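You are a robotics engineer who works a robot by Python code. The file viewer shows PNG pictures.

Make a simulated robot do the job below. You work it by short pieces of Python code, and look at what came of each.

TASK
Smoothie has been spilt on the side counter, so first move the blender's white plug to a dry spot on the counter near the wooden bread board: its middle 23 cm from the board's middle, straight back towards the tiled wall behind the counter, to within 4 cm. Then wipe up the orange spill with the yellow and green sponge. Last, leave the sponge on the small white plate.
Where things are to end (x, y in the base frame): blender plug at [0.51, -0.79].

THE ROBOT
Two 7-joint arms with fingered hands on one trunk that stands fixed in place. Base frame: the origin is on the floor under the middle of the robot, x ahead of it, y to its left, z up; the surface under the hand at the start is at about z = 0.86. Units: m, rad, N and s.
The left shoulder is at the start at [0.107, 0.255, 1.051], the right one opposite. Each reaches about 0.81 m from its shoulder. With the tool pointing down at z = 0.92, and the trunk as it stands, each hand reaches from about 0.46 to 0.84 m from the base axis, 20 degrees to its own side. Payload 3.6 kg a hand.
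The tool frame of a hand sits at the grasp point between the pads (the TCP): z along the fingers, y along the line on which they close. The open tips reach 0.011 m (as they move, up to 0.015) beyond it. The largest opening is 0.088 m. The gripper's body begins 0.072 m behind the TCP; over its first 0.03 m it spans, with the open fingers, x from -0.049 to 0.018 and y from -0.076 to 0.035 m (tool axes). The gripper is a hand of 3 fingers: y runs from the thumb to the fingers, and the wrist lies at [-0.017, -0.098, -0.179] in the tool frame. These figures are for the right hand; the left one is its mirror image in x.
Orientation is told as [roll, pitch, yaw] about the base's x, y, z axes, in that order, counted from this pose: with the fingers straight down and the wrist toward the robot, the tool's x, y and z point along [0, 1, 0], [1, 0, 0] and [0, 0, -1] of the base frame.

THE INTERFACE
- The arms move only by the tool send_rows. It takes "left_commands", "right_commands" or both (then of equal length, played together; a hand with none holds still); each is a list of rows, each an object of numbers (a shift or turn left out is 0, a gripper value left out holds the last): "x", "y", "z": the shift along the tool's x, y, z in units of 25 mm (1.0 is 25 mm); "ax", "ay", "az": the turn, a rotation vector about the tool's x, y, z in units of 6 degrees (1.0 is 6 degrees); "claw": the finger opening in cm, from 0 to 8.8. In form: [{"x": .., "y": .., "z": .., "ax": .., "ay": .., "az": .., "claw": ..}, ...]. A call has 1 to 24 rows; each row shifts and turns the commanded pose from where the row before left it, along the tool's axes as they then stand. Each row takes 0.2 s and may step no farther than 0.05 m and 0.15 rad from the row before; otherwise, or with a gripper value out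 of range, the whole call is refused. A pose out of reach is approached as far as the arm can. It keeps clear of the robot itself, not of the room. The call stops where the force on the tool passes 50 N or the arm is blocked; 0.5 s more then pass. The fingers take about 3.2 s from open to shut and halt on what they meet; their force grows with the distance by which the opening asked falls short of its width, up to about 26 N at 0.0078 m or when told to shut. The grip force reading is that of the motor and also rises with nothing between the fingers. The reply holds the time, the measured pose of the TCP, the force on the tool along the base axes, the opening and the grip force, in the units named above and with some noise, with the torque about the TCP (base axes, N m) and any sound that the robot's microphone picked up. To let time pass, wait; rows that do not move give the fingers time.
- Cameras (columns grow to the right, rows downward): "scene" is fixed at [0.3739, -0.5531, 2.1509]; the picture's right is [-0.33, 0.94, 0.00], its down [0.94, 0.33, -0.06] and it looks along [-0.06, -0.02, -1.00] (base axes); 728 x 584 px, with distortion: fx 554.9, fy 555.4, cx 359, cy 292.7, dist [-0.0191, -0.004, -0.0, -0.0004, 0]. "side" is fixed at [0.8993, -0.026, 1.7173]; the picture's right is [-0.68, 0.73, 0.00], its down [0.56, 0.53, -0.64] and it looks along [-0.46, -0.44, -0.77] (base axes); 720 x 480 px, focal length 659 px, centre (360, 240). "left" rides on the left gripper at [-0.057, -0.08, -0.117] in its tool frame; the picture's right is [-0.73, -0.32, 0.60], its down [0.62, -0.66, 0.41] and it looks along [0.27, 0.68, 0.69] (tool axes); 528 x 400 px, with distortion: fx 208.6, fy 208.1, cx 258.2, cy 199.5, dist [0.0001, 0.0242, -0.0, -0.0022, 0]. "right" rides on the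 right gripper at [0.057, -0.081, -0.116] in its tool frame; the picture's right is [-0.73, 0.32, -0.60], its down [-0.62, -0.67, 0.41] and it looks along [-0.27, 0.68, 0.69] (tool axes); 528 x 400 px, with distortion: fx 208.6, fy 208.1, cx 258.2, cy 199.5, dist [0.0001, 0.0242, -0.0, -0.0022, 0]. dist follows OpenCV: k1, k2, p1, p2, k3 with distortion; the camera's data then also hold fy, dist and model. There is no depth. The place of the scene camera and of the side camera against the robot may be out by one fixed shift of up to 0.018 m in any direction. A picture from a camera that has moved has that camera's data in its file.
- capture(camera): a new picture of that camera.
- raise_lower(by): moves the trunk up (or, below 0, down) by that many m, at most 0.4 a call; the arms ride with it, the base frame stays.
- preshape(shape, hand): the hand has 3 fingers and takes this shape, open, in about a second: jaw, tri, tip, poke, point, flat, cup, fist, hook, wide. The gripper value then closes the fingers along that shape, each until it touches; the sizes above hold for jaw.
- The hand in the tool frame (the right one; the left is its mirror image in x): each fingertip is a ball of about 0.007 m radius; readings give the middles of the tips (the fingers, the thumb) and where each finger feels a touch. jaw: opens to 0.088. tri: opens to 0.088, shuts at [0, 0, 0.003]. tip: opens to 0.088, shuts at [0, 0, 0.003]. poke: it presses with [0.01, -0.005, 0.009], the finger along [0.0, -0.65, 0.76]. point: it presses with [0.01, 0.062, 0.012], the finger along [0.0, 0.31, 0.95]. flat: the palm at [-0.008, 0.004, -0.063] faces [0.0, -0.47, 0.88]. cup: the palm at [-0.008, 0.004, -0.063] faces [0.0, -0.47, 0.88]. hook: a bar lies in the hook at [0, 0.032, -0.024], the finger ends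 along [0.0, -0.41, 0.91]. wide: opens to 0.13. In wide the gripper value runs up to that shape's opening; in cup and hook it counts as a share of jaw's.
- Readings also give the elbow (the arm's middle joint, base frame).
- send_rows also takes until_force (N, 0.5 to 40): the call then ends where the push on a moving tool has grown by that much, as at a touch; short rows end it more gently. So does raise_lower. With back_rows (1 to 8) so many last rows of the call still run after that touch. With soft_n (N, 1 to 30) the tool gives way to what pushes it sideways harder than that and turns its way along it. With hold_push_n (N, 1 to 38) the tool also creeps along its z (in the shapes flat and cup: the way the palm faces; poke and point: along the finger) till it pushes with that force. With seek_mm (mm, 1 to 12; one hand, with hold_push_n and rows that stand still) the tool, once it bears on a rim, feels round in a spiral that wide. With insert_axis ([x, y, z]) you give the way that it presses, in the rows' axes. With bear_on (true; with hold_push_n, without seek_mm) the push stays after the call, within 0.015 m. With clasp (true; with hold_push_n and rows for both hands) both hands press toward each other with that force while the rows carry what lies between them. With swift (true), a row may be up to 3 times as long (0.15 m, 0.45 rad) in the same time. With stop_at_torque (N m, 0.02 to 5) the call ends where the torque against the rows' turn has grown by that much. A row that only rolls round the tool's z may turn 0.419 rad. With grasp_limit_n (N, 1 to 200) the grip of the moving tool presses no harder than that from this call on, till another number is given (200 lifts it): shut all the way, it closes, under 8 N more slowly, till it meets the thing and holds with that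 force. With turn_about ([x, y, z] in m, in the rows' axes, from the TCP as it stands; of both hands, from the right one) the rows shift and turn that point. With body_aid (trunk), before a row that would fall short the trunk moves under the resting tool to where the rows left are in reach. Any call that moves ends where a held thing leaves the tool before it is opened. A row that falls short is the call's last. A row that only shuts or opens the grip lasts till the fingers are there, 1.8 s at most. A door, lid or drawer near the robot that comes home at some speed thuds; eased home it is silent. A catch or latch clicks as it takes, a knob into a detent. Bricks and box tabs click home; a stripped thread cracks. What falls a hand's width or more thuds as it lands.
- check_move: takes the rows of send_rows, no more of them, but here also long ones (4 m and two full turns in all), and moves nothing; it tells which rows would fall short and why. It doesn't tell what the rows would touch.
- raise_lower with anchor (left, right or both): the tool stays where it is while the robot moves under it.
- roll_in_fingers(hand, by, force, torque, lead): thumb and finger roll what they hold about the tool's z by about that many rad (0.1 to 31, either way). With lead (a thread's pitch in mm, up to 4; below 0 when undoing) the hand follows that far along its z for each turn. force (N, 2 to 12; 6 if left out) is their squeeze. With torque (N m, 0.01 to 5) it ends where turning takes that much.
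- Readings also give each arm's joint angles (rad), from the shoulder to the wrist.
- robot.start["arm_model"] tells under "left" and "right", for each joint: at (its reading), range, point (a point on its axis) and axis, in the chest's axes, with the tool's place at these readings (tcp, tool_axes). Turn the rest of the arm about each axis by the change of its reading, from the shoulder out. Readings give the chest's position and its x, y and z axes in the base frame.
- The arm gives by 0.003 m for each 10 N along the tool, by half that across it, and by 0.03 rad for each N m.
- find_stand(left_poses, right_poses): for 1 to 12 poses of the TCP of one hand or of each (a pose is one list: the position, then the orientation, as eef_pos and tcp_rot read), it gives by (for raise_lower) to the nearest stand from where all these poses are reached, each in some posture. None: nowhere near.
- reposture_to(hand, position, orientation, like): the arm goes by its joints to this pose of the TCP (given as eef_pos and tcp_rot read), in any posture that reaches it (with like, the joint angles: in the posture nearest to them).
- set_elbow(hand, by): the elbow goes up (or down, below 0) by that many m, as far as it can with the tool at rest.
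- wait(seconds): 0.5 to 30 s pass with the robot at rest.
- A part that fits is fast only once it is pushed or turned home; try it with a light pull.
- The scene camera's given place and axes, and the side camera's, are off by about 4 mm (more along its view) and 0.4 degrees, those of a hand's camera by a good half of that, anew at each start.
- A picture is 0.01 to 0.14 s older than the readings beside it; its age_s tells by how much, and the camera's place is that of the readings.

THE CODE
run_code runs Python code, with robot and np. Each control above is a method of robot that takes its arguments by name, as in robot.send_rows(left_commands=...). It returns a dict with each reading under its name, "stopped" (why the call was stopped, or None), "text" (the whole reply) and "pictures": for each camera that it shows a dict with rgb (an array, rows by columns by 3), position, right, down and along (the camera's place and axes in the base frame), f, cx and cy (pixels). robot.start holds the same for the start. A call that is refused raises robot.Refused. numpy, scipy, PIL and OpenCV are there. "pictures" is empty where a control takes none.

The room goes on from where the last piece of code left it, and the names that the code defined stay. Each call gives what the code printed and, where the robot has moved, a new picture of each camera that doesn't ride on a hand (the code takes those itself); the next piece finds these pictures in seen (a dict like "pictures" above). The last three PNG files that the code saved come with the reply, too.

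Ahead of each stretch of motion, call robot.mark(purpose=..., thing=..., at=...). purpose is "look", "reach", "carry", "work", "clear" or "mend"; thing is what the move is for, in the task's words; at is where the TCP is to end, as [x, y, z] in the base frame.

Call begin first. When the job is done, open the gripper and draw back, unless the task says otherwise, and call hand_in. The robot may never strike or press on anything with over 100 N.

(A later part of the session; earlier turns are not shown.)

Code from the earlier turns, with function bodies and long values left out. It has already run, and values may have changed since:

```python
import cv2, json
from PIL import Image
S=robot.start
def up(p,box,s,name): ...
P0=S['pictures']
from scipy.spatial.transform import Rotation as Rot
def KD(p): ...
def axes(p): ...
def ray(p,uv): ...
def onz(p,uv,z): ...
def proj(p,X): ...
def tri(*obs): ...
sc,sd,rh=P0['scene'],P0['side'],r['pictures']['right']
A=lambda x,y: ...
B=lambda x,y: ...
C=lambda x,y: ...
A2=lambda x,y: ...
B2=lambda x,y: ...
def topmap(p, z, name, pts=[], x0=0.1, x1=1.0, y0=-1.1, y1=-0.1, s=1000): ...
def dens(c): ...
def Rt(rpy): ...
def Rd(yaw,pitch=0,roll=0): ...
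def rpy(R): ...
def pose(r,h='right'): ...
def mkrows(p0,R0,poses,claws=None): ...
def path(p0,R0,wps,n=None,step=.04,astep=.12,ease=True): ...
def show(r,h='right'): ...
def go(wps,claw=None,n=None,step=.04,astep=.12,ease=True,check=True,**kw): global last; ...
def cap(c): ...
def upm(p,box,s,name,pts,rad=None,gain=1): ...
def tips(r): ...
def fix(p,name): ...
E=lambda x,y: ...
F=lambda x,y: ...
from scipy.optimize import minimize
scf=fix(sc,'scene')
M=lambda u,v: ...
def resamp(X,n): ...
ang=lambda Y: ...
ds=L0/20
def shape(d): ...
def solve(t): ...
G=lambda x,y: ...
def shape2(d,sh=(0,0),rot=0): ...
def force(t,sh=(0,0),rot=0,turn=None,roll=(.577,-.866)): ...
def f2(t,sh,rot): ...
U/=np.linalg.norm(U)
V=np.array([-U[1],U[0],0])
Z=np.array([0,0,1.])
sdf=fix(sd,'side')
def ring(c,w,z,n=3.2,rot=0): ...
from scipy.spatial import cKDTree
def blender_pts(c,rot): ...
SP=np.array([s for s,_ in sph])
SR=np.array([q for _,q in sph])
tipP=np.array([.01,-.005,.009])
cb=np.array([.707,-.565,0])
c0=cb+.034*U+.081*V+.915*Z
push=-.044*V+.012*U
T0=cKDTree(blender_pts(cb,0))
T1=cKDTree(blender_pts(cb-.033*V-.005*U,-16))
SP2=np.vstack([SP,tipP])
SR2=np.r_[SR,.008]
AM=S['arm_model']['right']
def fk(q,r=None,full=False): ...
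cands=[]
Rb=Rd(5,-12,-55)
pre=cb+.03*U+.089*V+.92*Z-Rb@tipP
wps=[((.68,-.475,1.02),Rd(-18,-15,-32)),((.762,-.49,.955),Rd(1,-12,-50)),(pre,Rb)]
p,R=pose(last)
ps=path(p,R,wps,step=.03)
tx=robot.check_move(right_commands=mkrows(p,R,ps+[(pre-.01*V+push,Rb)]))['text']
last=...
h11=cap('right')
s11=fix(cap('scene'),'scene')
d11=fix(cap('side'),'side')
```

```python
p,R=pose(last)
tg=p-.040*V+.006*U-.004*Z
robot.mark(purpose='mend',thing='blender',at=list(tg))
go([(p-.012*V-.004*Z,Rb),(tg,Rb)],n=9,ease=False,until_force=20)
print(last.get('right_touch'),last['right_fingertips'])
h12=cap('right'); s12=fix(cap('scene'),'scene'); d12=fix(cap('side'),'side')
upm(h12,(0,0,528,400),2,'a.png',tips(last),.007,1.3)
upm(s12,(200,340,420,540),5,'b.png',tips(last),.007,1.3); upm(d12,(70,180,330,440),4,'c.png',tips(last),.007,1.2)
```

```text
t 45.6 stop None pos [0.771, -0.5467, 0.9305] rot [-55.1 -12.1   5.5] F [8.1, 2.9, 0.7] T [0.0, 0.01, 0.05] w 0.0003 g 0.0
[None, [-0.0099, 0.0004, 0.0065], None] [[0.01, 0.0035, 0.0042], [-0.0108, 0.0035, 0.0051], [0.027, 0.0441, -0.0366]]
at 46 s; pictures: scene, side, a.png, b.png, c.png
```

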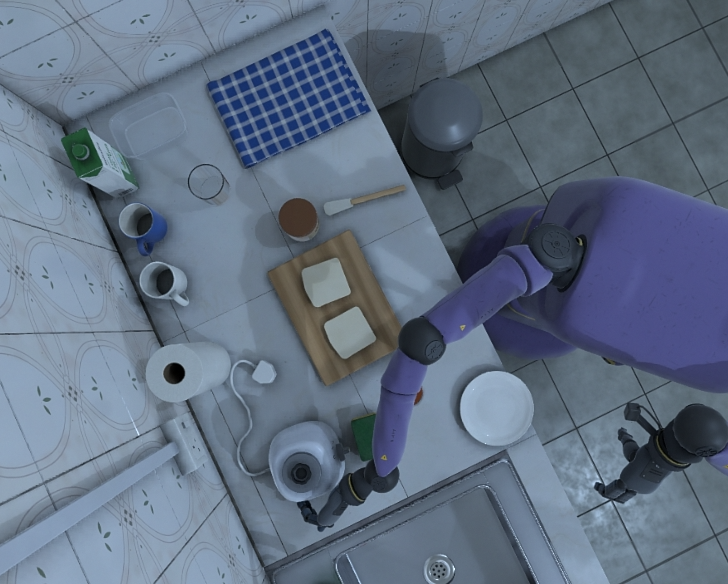

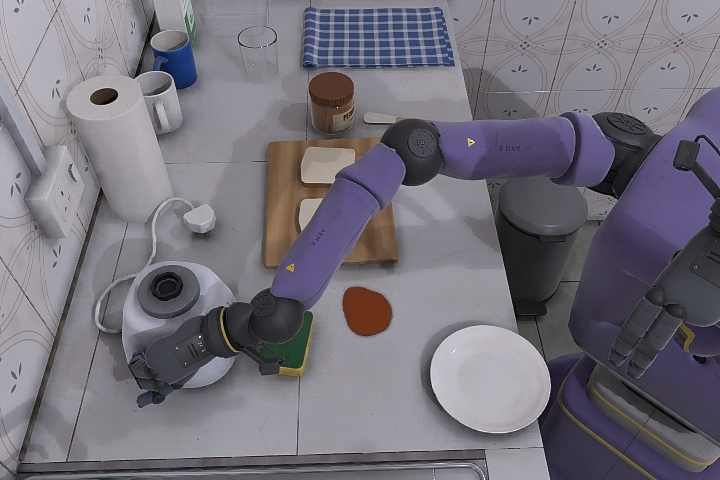

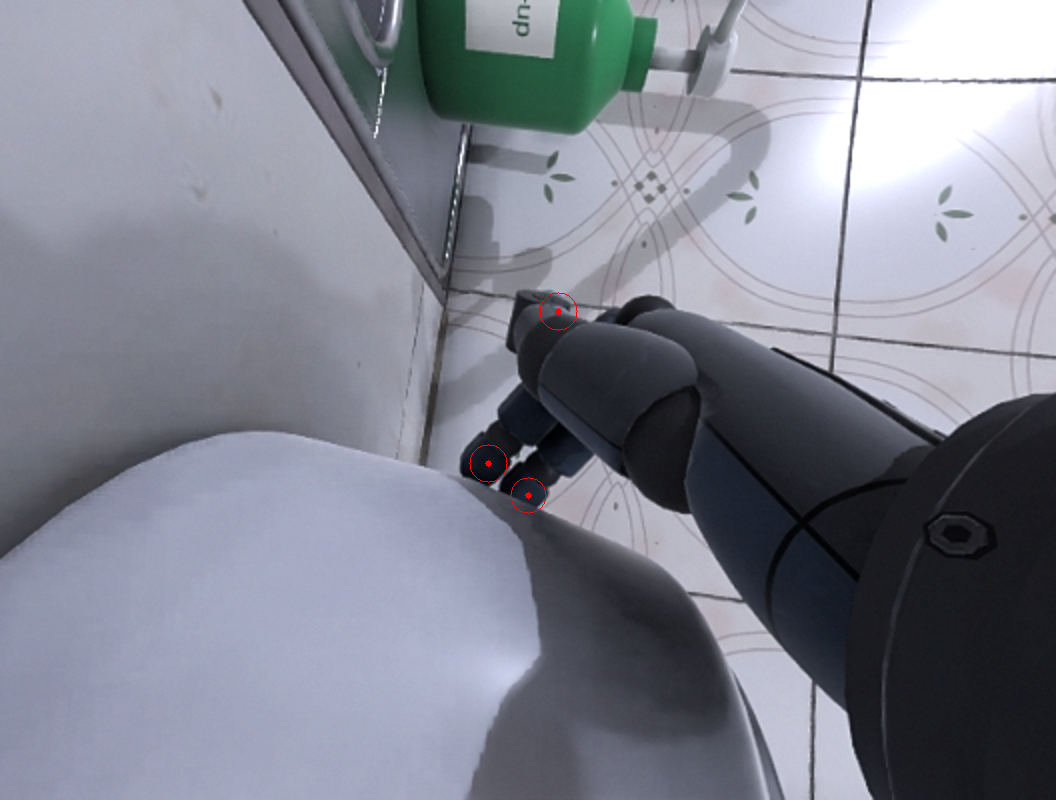

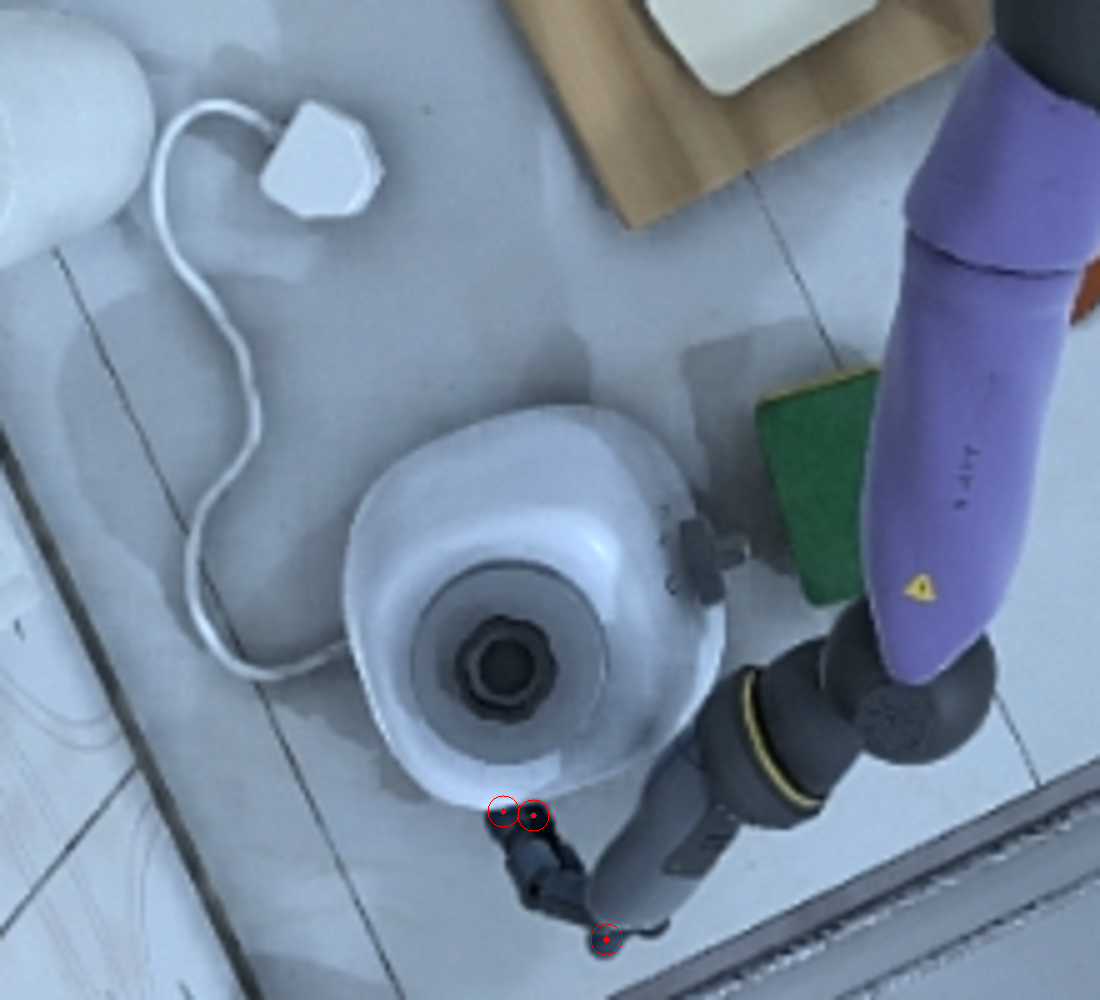

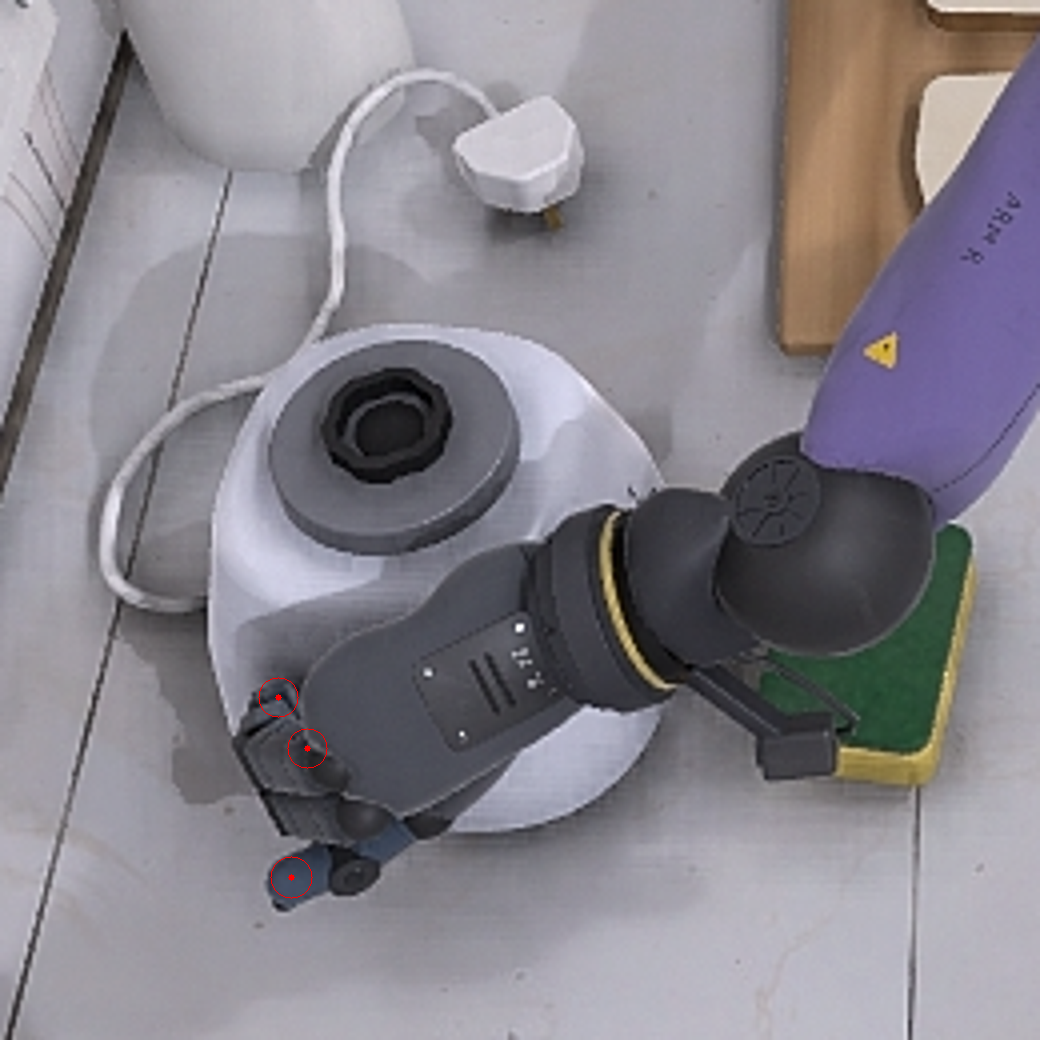

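```python
H=lambda x,y:(200+(x+.5)/5-.5,340+(y+.5)/5-.5)
def bl(s,top,knob):
    c=onz(s,top,.998);k=onz(s,knob,.925);c_0=onz(scf,A(658,715),.998);k0=onz(scf,A(840,600),.925)
    a=np.degrees(np.arctan2(*(k-c)[1::-1])-np.arctan2(*(k0-c_0)[1::-1])); print('shift',(c-c_0)[:2],np.linalg.norm(c-c_0),'rot',a,'knob',k); return (c-c_0)[:2],a
sh,rot=bl(s12,H(505,668),H(744,549))
pts=ring(cb[:2]+sh,.080,.865,rot=rot)+ring(cb[:2]+sh,.075,.91,rot=rot)+ring(cb[:2]+sh,.061,.97,rot=rot)
upm(d12,(100,240,280,400),5,'b.png',pts); upm(s12,(250,405,370,515),8,'c.png',pts)
for ex,rt in [((-.012,-.010),-17),((-.009,-.014),-19),((-.013,-.012),-14)]:
    print(sh+ex,np.linalg.norm(sh+ex),rt,[f2(t,sh+ex,np.radians(rt))[:3] for t in [(.51,-.772),(.495,-.77)]])
p,R=pose(last);T1=cKDTree(blender_pts(cb[:2]+sh,rot));print(T1.query(p+SP@R.T)[0]-SR)
```

```text
shift [-0.0074 -0.0103] 0.012706952375646553 rot -6.188495507099802 knob [ 0.6372 -0.4958  0.925 ]
[-0.0194 -0.0203] 0.028104060540393622 -17 [(array([21.5999, 20.9401]), np.float64(36.89769942169068), np.float64(-0.015221767662728376)), (array([49.3044, 24.7221]), np.float64(46.173478740771266), np.float64(-0.006361202310836339))]
[-0.0164 -0.0243] 0.029340515145330058 -19 [(array([16.9495, 19.9555]), np.float64(33.54149846985707), np.float64(-0.015557136782933037)), (array([44.0912, 23.0821]), np.float64(43.06858544879962), np.float64(-0.006989871850082707))]
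[-0.0204 -0.0223] 0.030248009770222142 -14 [(array([32.8209, 21.5739]), np.float64(40.633794216346416), np.float64(-0.015989087337243954)), (array([62.2907, 25.6905]), np.float64(49.74851013190014), np.float64(-0.006733666685545238))]
[0.0738 0.0348 0.0152 0.0153 0.0332 0.0494 0.0171 0.0134 0.0435 0.0065]
at 46 s; pictures: b.png, c.png
```

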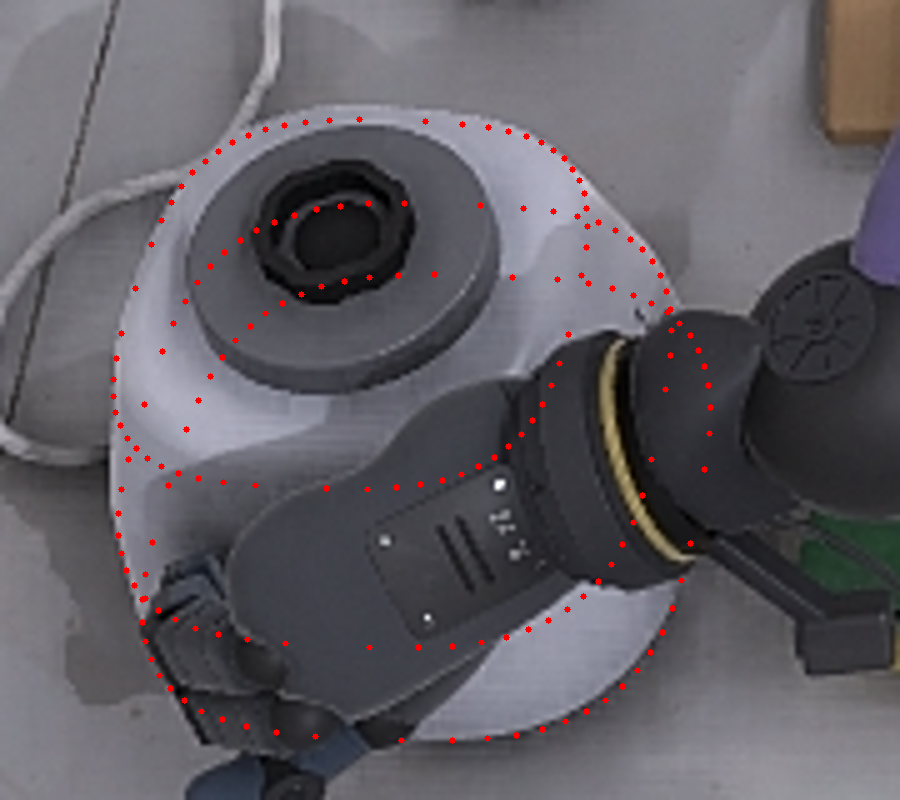

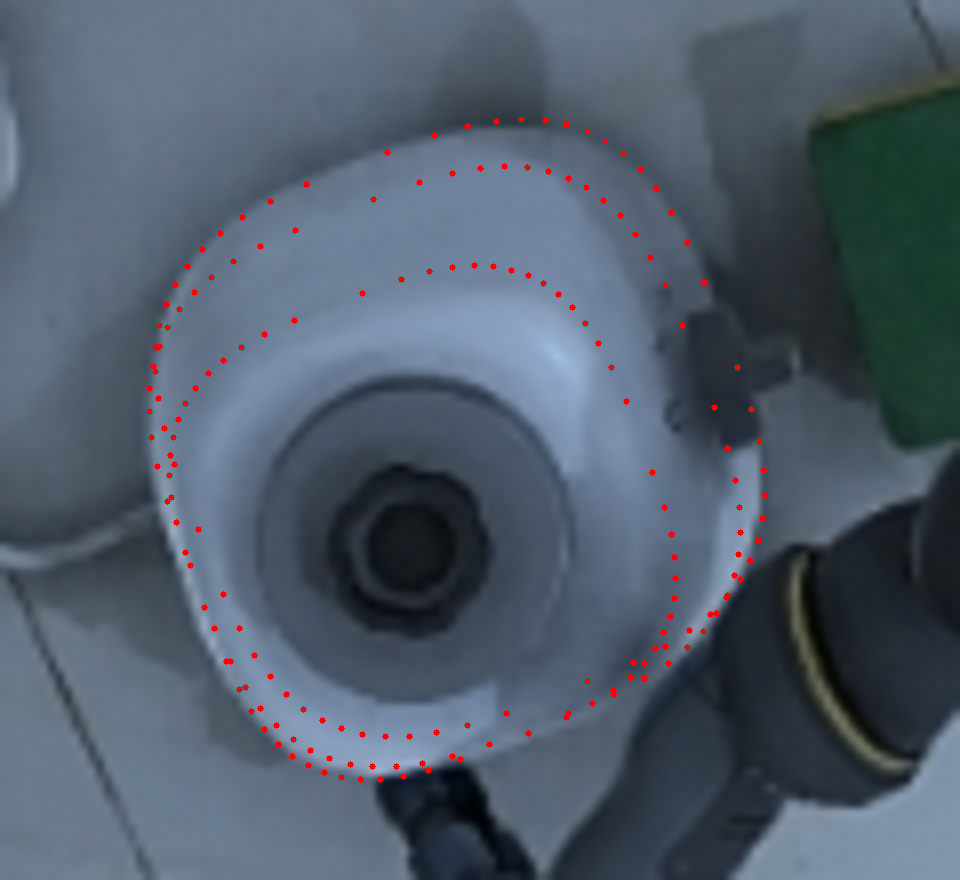

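```python
p,R=pose(last)
tg=p-.026*V+.008*U
robot.mark(purpose='mend',thing='blender',at=list(tg))
go([(tg,Rd(-2,-12,-55))],n=6,ease=False,until_force=15)
print(last.get('right_touch'),last['right_fingertips'])
h13=cap('right'); s13=fix(cap('scene'),'scene'); d13=fix(cap('side'),'side')
topmap(s13,.885,'a.png',[(.51,-.79,.04),(.51,-.79,.002)],.35,.85,-.95,-.45,2000)
upm(s13,(200,340,420,540),5,'b.png',tips(last),.007,1.3); upm(d13,(70,180,330,440),4,'c.png',tips(last),.007,1.2)
```

```text
t 47.2 stop None pos [0.7592, -0.572, 0.931] rot [-54.9 -11.9  -1.8] F [8.6, 2.5, 0.3] T [-0.01, 0.07, 0.03] w 0.0003 g 0.1
[None, [-0.0097, -0.005, 0.0054], None] [[0.0098, -0.0012, 0.0025], [-0.0095, -0.001, 0.0036], [0.027, 0.0441, -0.0366]]
at 47 s; pictures: scene, side, a.png, b.png, c.png
```

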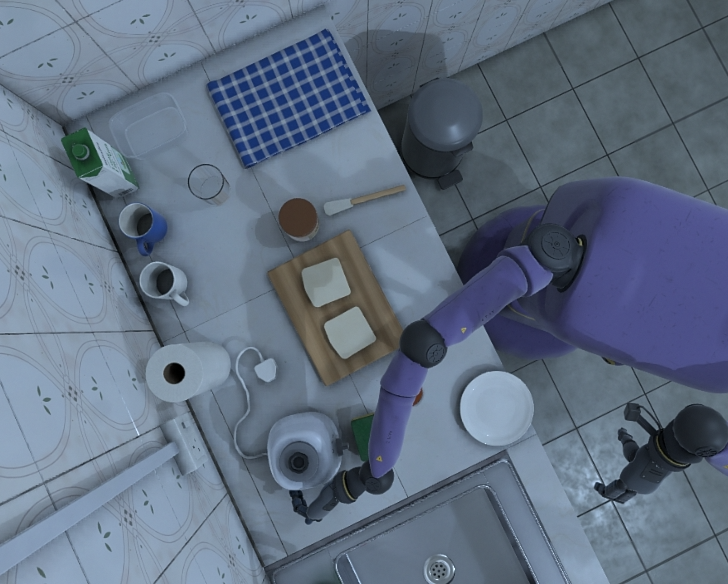

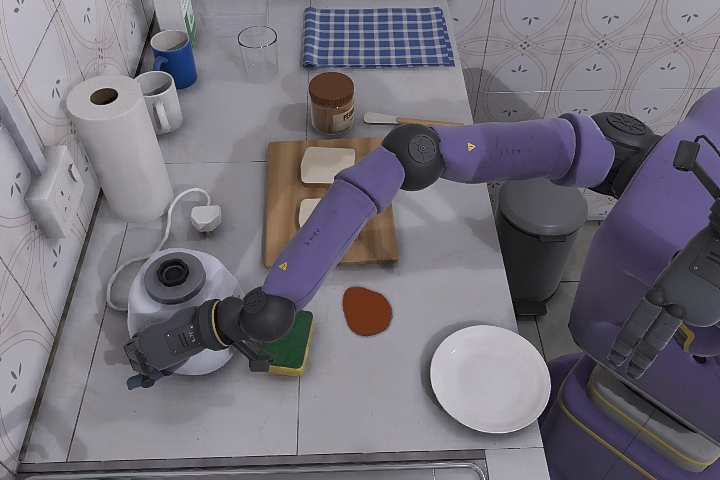

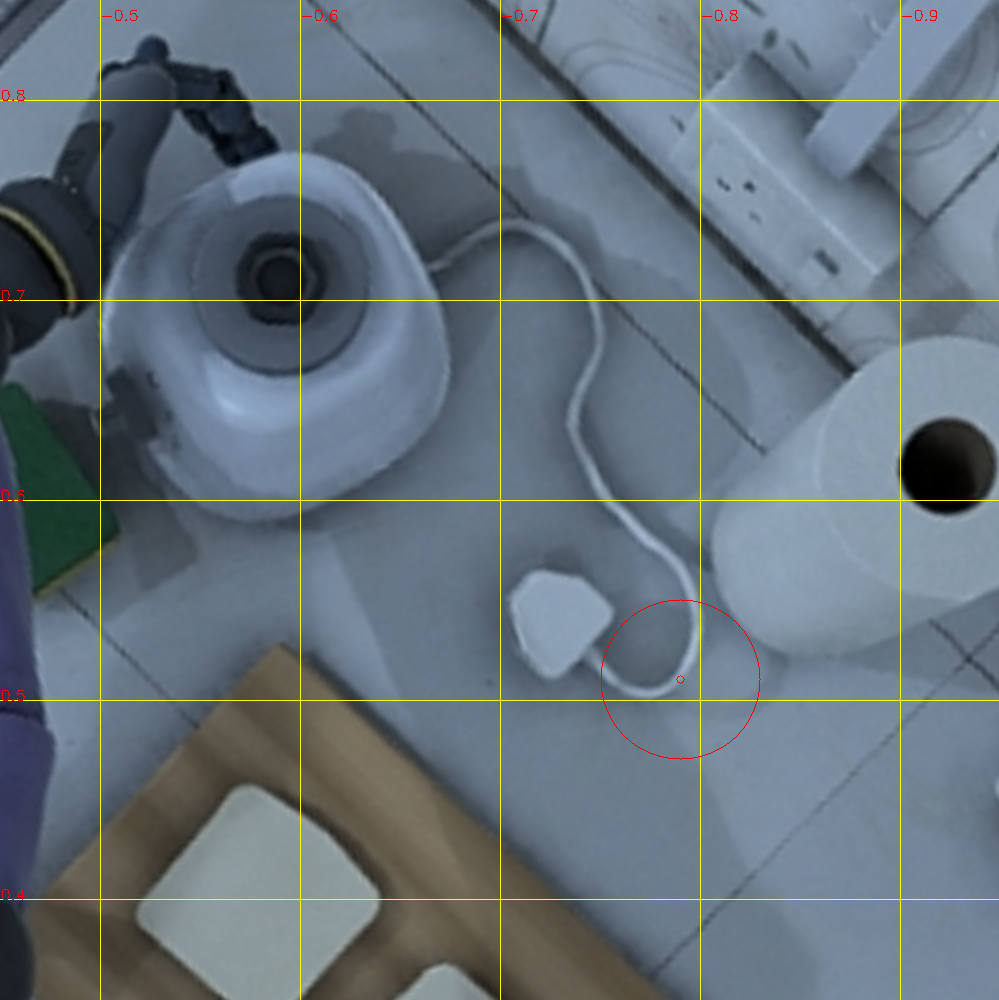

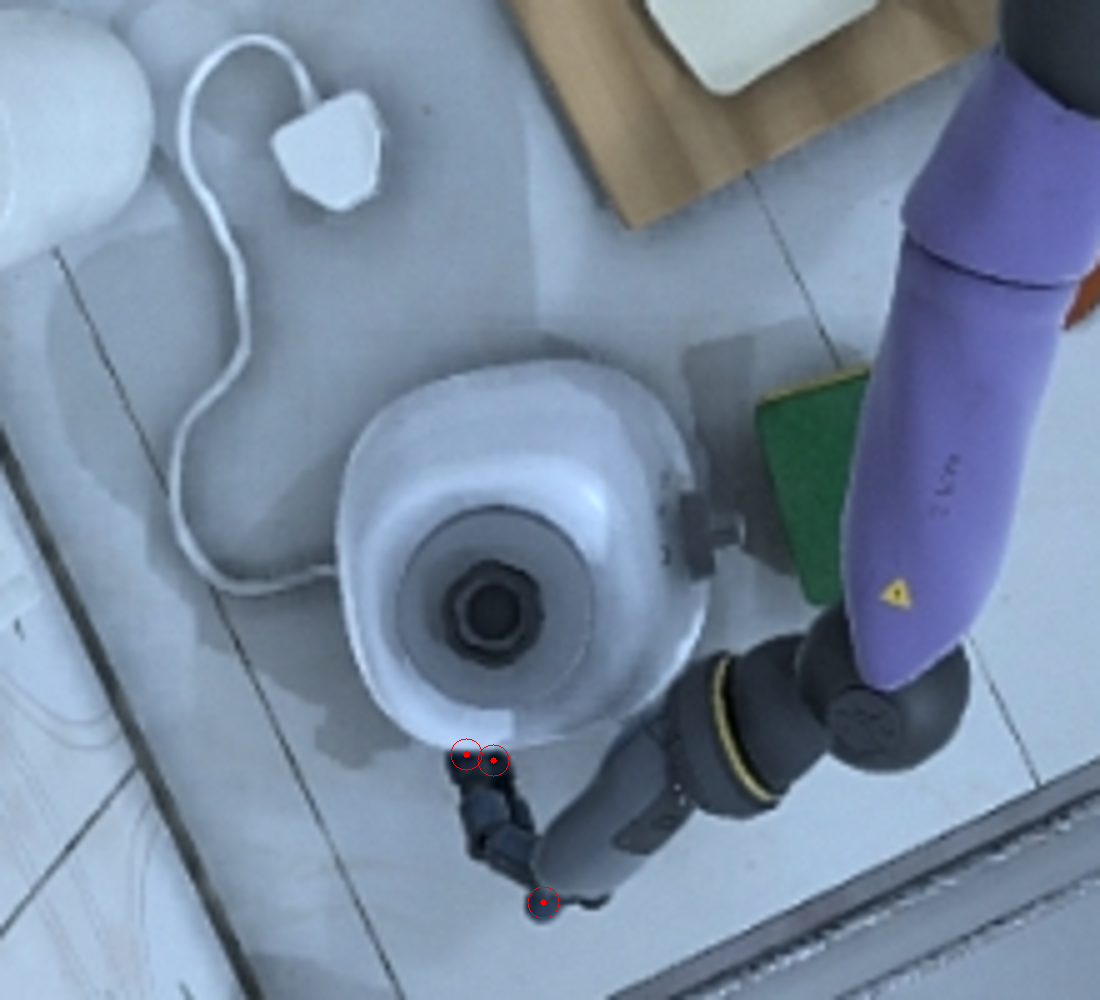

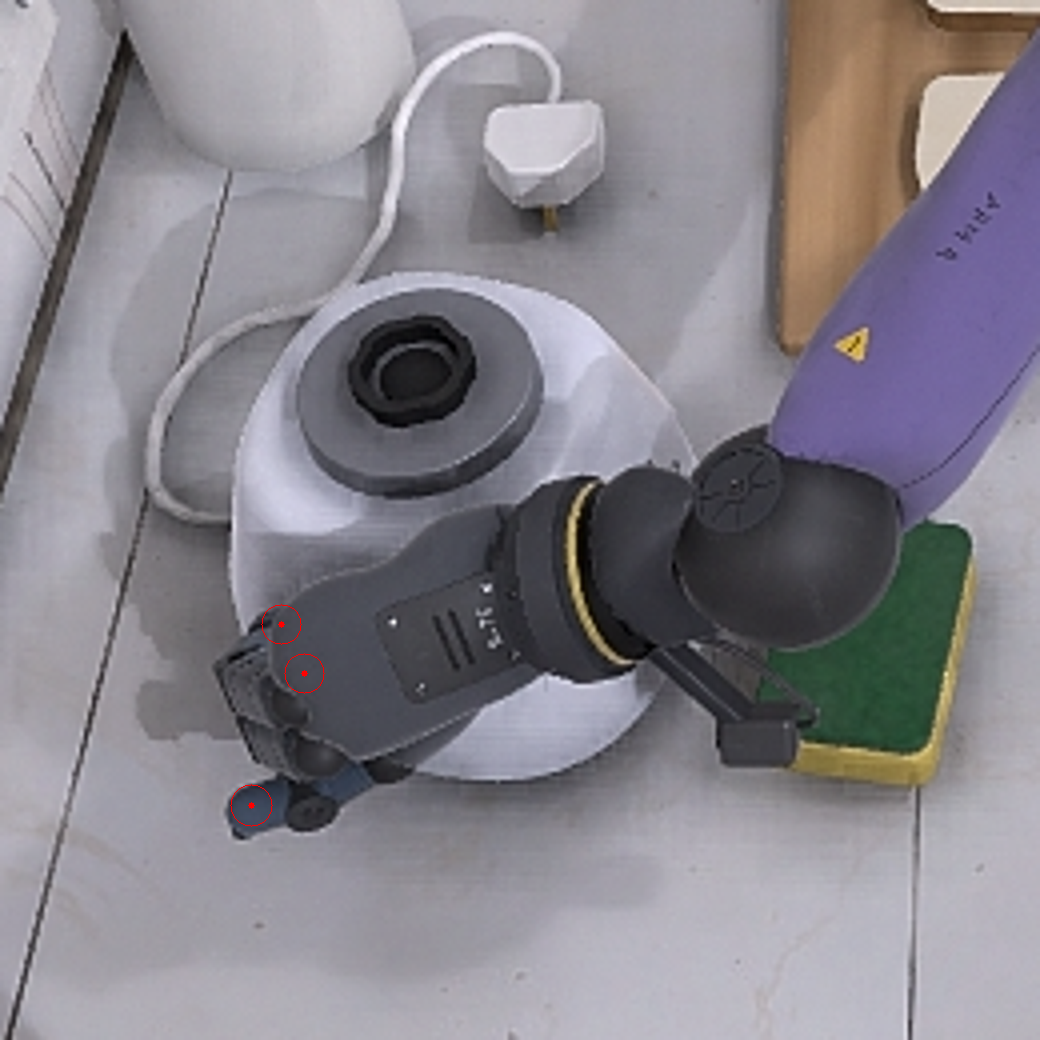

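```python
sh,rot=bl(s13,H(493,613),H(743,528))
pts=ring(cb[:2]+sh,.080,.865,rot=rot)+ring(cb[:2]+sh,.075,.91,rot=rot)+ring(cb[:2]+sh,.061,.97,rot=rot)
upm(s13,(245,395,365,505),8,'c.png',pts)
print('now',f2((.54,-.729),sh,np.radians(rot))[:3])
for t in [(.51,-.78),(.51,-.77),(.50,-.78),(.50,-.77),(.49,-.775),(.505,-.76),(.52,-.77)]:
    print(t,round(np.hypot(t[0]-.51,t[1]+.79),3),f2(t,sh,np.radians(rot))[:3])
im=np.array(Image.open('a.png'))
for t,c in [((.54,-.729),(255,0,0)),((.505,-.773),(0,255,0))]:
  for q in list(f2(t,sh,np.radians(rot))[3])+[t]: cv2.circle(im,(int((-.45-q[1])*2000),int((.85-q[0])*2000)),3,c,-1)
Image.fromarray(im).save('a.png')
J=lambda x,y:(70+(x+.5)/4-.5,180+(y+.5)/4-.5)
for a,b in [((361,88),(598,100)),((380,128),(594,140)),((366,196),(556,174)),((335,212),(506,177)),((286,178),(484,140)),((271,134),(490,104))]:
    print(tri((s13,H(*a)),(d13,J(*b))))
print('roll',tri((s13,(173.5,372.5)),(d13,(103.5,96))),tri((scf,A(163,296)),(sdf,(110,99))))
print('wall',[onz(scf,u,.852)@U for u in [(163,346),(190,406),(233,497)]],[onz(sdf,u,.852)@U for u in [(103,187),(60,335)]])
```

```text
shift [-0.0267 -0.0224] 0.03486417646451901 rot -13.98372813988973 knob [ 0.6288 -0.4992  0.925 ]
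now (array([-30.6365,  10.8425]), np.float64(-4.408883951373731), np.float64(0.014780395325896055))
(0.51, -0.78) 0.01 (array([24.2037, 22.0469]), np.float64(40.185796961588345), np.float64(-0.021916562263790976))
(0.51, -0.77) 0.02 (array([21.2068, 19.2113]), np.float64(35.4413052850202), np.float64(-0.01343103533208126))
(0.5, -0.78) 0.014 (array([42.6246, 25.5987]), np.float64(46.7718863721058), np.float64(-0.016812443045497068))
(0.5, -0.77) 0.022 (array([39.2499, 21.9992]), np.float64(42.22138683540409), np.float64(-0.008878180713625096))
(0.49, -0.775) 0.025 (array([61.4194, 27.3708]), np.float64(51.0451758536914), np.float64(-0.007429544497602553))
(0.505, -0.76) 0.03 (array([27.5629, 17.7376]), np.float64(34.4620803944626), np.float64(-0.0036871426043618566))
(0.52, -0.77) 0.022 (array([ 4.7872, 16.6823]), np.float64(28.531073505264082), np.float64(-0.01728563075844445))
(array([ 0.5077, -0.7249,  0.8981]), [0.0001, 0.0001])
(array([ 0.5219, -0.711 ,  0.8949]), [0.0, 0.0])
(array([ 0.5495, -0.7041,  0.9018]), [0.0027, 0.0027])
(array([ 0.5628, -0.7164,  0.9013]), [0.0003, 0.0003])
(array([ 0.5557, -0.7422,  0.8987]), [0.001, 0.001])
(array([ 0.5405, -0.756 ,  0.8985]), [0.0002, 0.0002])
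roll (array([ 0.5768, -0.8664,  1.0903]), [0.0005, 0.0005]) (array([ 0.5742, -0.8531,  1.0904]), [0.0007, 0.0007])
wall [np.float64(1.0880425817874892), np.float64(1.0936076198538134), np.float64(1.0982038001374712)] [np.float64(1.092502435011227), np.float64(1.1001515777147968)]
at 47 s; pictures: c.png, a.png
```

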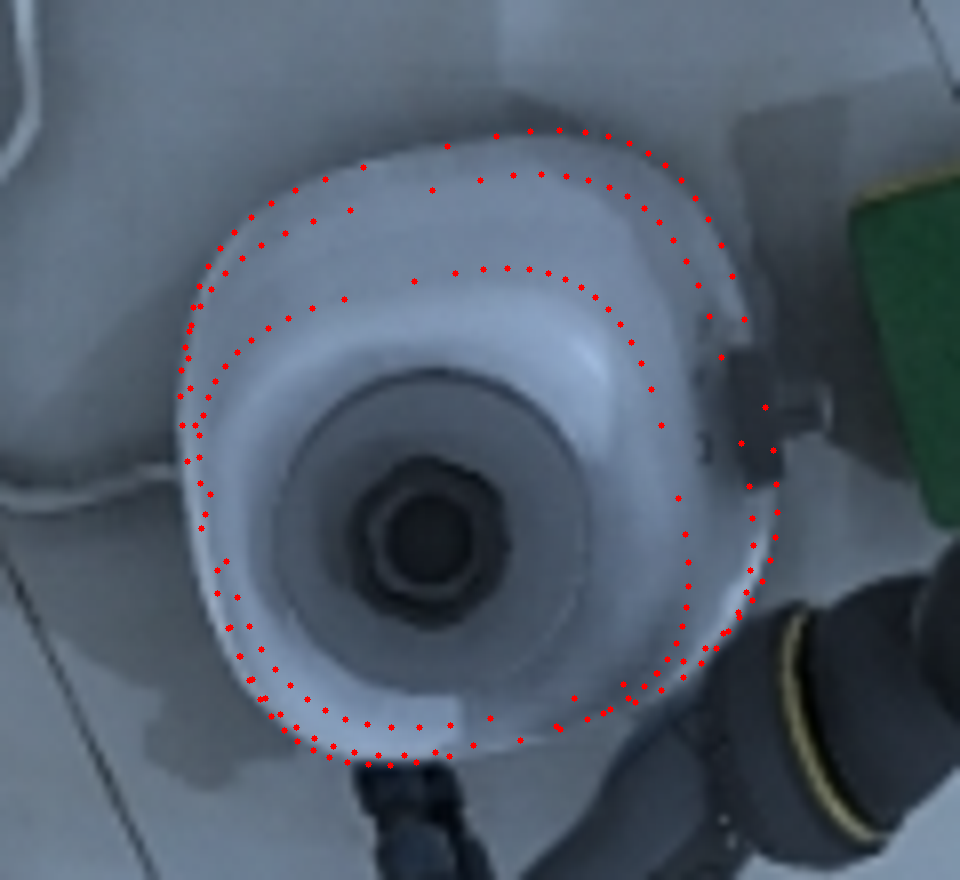

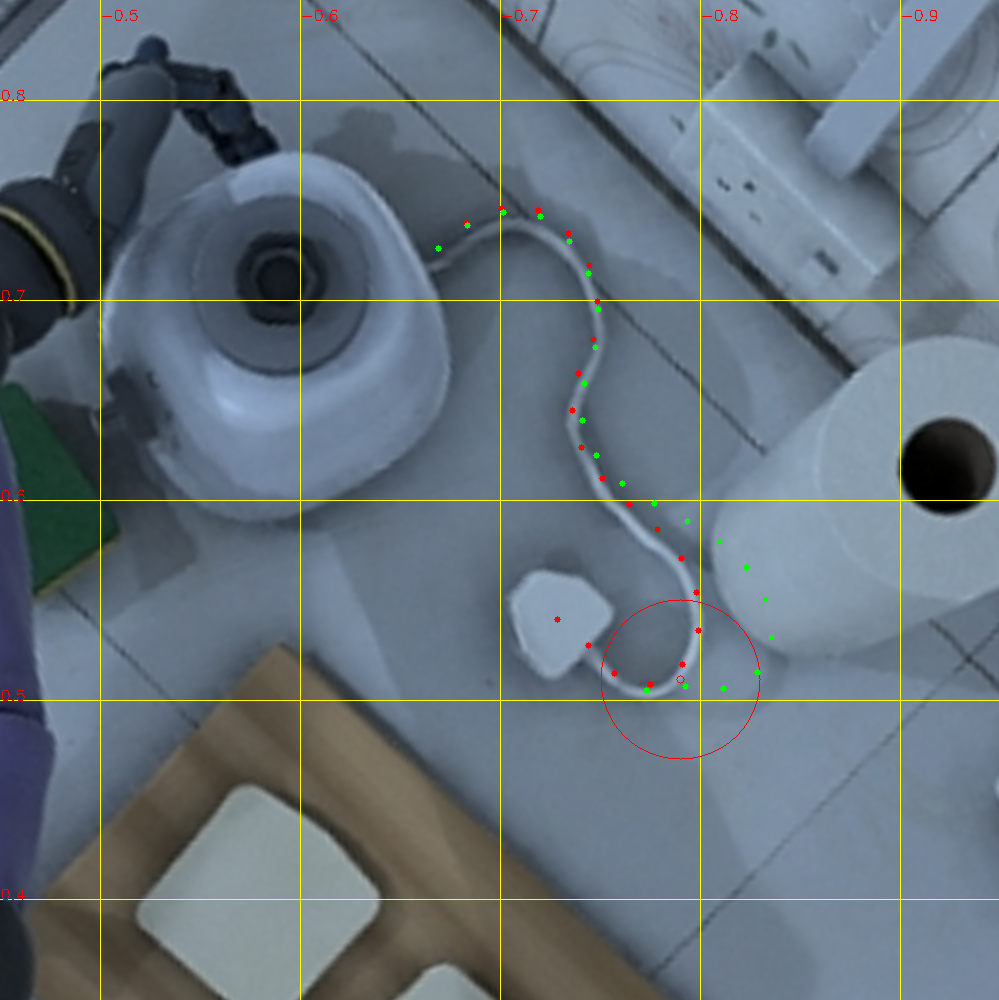

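```python
def f3(t,sh,rot,roll):
    def sv(t,x0):
        return minimize(lambda d:.5*(d@d)/ds,x0,jac=lambda d:d/ds,constraints=[{'type':'eq','fun':lambda d:(shape2(d,sh,rot)[1]-t)*100},{'type':'ineq','fun':lambda d:(np.linalg.norm(shape2(d,sh,rot)[0]-roll,axis=1)-.058)*100}],method='SLSQP',options={'maxiter':500,'ftol':1e-11})
    t=np.array(t,float);o=sv(t,np.zeros(20));e=.0003
    Fv=np.array([-(sv(t+dd,o.x).fun-o.fun)/e for dd in ([e,0],[0,e])]);Y=shape2(o.x,sh,rot)[0]
    return Fv,np.degrees(o.x.sum()+rot),Y
rot=-19
print(f2((.538,-.729),sh,np.radians(rot))[:3],f2((.538,-.729),sh,np.radians(rot))[3][:3])
for roll in [(.577,-.8665),(.580,-.878),(.582,-.885)]:
    print(roll)
    for x in [.52,.51,.50,.49,.48]:
        print(x,' | '.join('%.3f d%.3f F%s t%d'%((y,np.hypot(x-.512,y+.787))+(lambda q:(q[0].round(),q[1]))(f3((x,y),sh,np.radians(rot),roll))) for y in [-.76,-.77,-.78]))
```

```text
(array([-46.5788,  14.0926]), np.float64(-13.430862257440307), np.float64(0.019610517309247226)) [[ 0.7185 -0.6727]
 [ 0.7298 -0.6878]
 [ 0.7366 -0.7053]]
(0.577, -0.8665)
0.52 -0.760 d0.028 F[-47. 173.] t3 | -0.770 d0.019 F[-44. 299.] t-4 | -0.780 d0.011 F[-14. 392.] t-12
0.51 -0.760 d0.027 F[-46. 134.] t17 | -0.770 d0.017 F[-106.  289.] t16 | -0.780 d0.007 F[-140.  445.] t10
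0.5 -0.760 d0.030 F[-12.  67.] t27 | -0.770 d0.021 F[-93. 226.] t28 | -0.780 d0.014 F[-160.  405.] t22
0.49 -0.760 d0.035 F[32. 19.] t36 | -0.770 d0.028 F[-32. 109.] t40 | -0.780 d0.023 F[-154.  329.] t34
0.48 -0.760 d0.042 F[52. 21.] t43 | -0.770 d0.036 F[49. 29.] t47 | -0.780 d0.033 F[-83. 195.] t48
(0.58, -0.878)
0.52 -0.760 d0.028 F[-17.  15.] t14 | -0.770 d0.019 F[-57. 131.] t15 | -0.780 d0.011 F[-98. 306.] t10
0.51 -0.760 d0.027 F[-2. 16.] t21 | -0.770 d0.017 F[-27.  70.] t25 | -0.780 d0.007 F[-98. 264.] t21
0.5 -0.760 d0.030 F[15. 18.] t28 | -0.770 d0.021 F[16. 20.] t33 | -0.780 d0.014 F[-70. 182.] t32
0.49 -0.760 d0.035 F[32. 19.] t36 | -0.770 d0.028 F[34. 22.] t40 | -0.780 d0.023 F[24. 39.] t45
0.48 -0.760 d0.042 F[52. 21.] t43 | -0.770 d0.036 F[54. 25.] t47 | -0.780 d0.033 F[58. 29.] t51
(0.582, -0.885)
0.52 -0.760 d0.028 F[-17.  15.] t14 | -0.770 d0.019 F[-15.  16.] t18 | -0.780 d0.011 F[-70. 178.] t17
0.51 -0.760 d0.027 F[-2. 16.] t21 | -0.770 d0.017 F[ 0. 18.] t26 | -0.780 d0.007 F[-39. 103.] t28
0.5 -0.760 d0.030 F[15. 18.] t28 | -0.770 d0.021 F[16. 20.] t33 | -0.780 d0.014 F[19. 22.] t37
0.49 -0.760 d0.035 F[32. 19.] t36 | -0.770 d0.028 F[34. 22.] t40 | -0.780 d0.023 F[37. 26.] t44
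0.48 -0.760 d0.042 F[52. 21.] t43 | -0.770 d0.036 F[54. 25.] t47 | -0.780 d0.033 F[58. 29.] t51
at 47 s; pictures: none, as the robot has not moved
```

```python
p,R=pose(last);T1=cKDTree(blender_pts(cb[:2]+sh,rot))
Rg=Rd(-43.5,0,-15)
wps=[(p+np.array([.012,.012,.02]),Rd(-2,-12,-54)),((.745,-.565,1.02),Rd(-8,-14,-46)),((.65,-.62,1.045),Rd(-20,-10,-34)),((.55,-.705,1.0),Rd(-38,-2,-19)),((.530,-.733,.94),Rg)]
ps=path(p,R,wps,step=.03)
print([float(round((T1.query(q+SP2@Q.T)[0]-SR2).min(),3)) for q,Q in ps])
robot.mark(purpose='reach',thing="blender's white plug",at=[.531,-.735,.88])
go(wps,step=.03)
last=robot.preshape(shape='jaw',hand='right'); show(last)
h14=cap('right'); s14=fix(cap('scene'),'scene'); d14=fix(cap('side'),'side')
upm(h14,(150,180,300,330),7,'a.png',tips(last),.007,1.4)
upm(s14,(200,340,420,540),5,'b.png',tips(last),.007,1.3); upm(d14,(70,180,330,440),4,'c.png',tips(last),.007,1.2)
```

```text
[0.003, 0.014, 0.016, 0.019, 0.017, 0.017, 0.021, 0.023, 0.033, 0.045, 0.06, 0.073, 0.082, 0.087, 0.088, 0.09, 0.091]
t 51.0 stop None pos [0.526, -0.7335, 0.9369] rot [-14.9   0.  -44.2] F [-0.7, 1.0, -0.1] T [0.01, -0.04, -0.02] w 0.0003 g 0.1
t 51.9 stop None pos [0.5262, -0.7333, 0.9373] rot [-15.1  -0.1 -44.2] F [-0.1, 0.4, 0.1] T [0.03, 0.01, 0.0] w 0.0844 g 0.0
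at 52 s; pictures: scene, side, a.png, b.png, c.png
```

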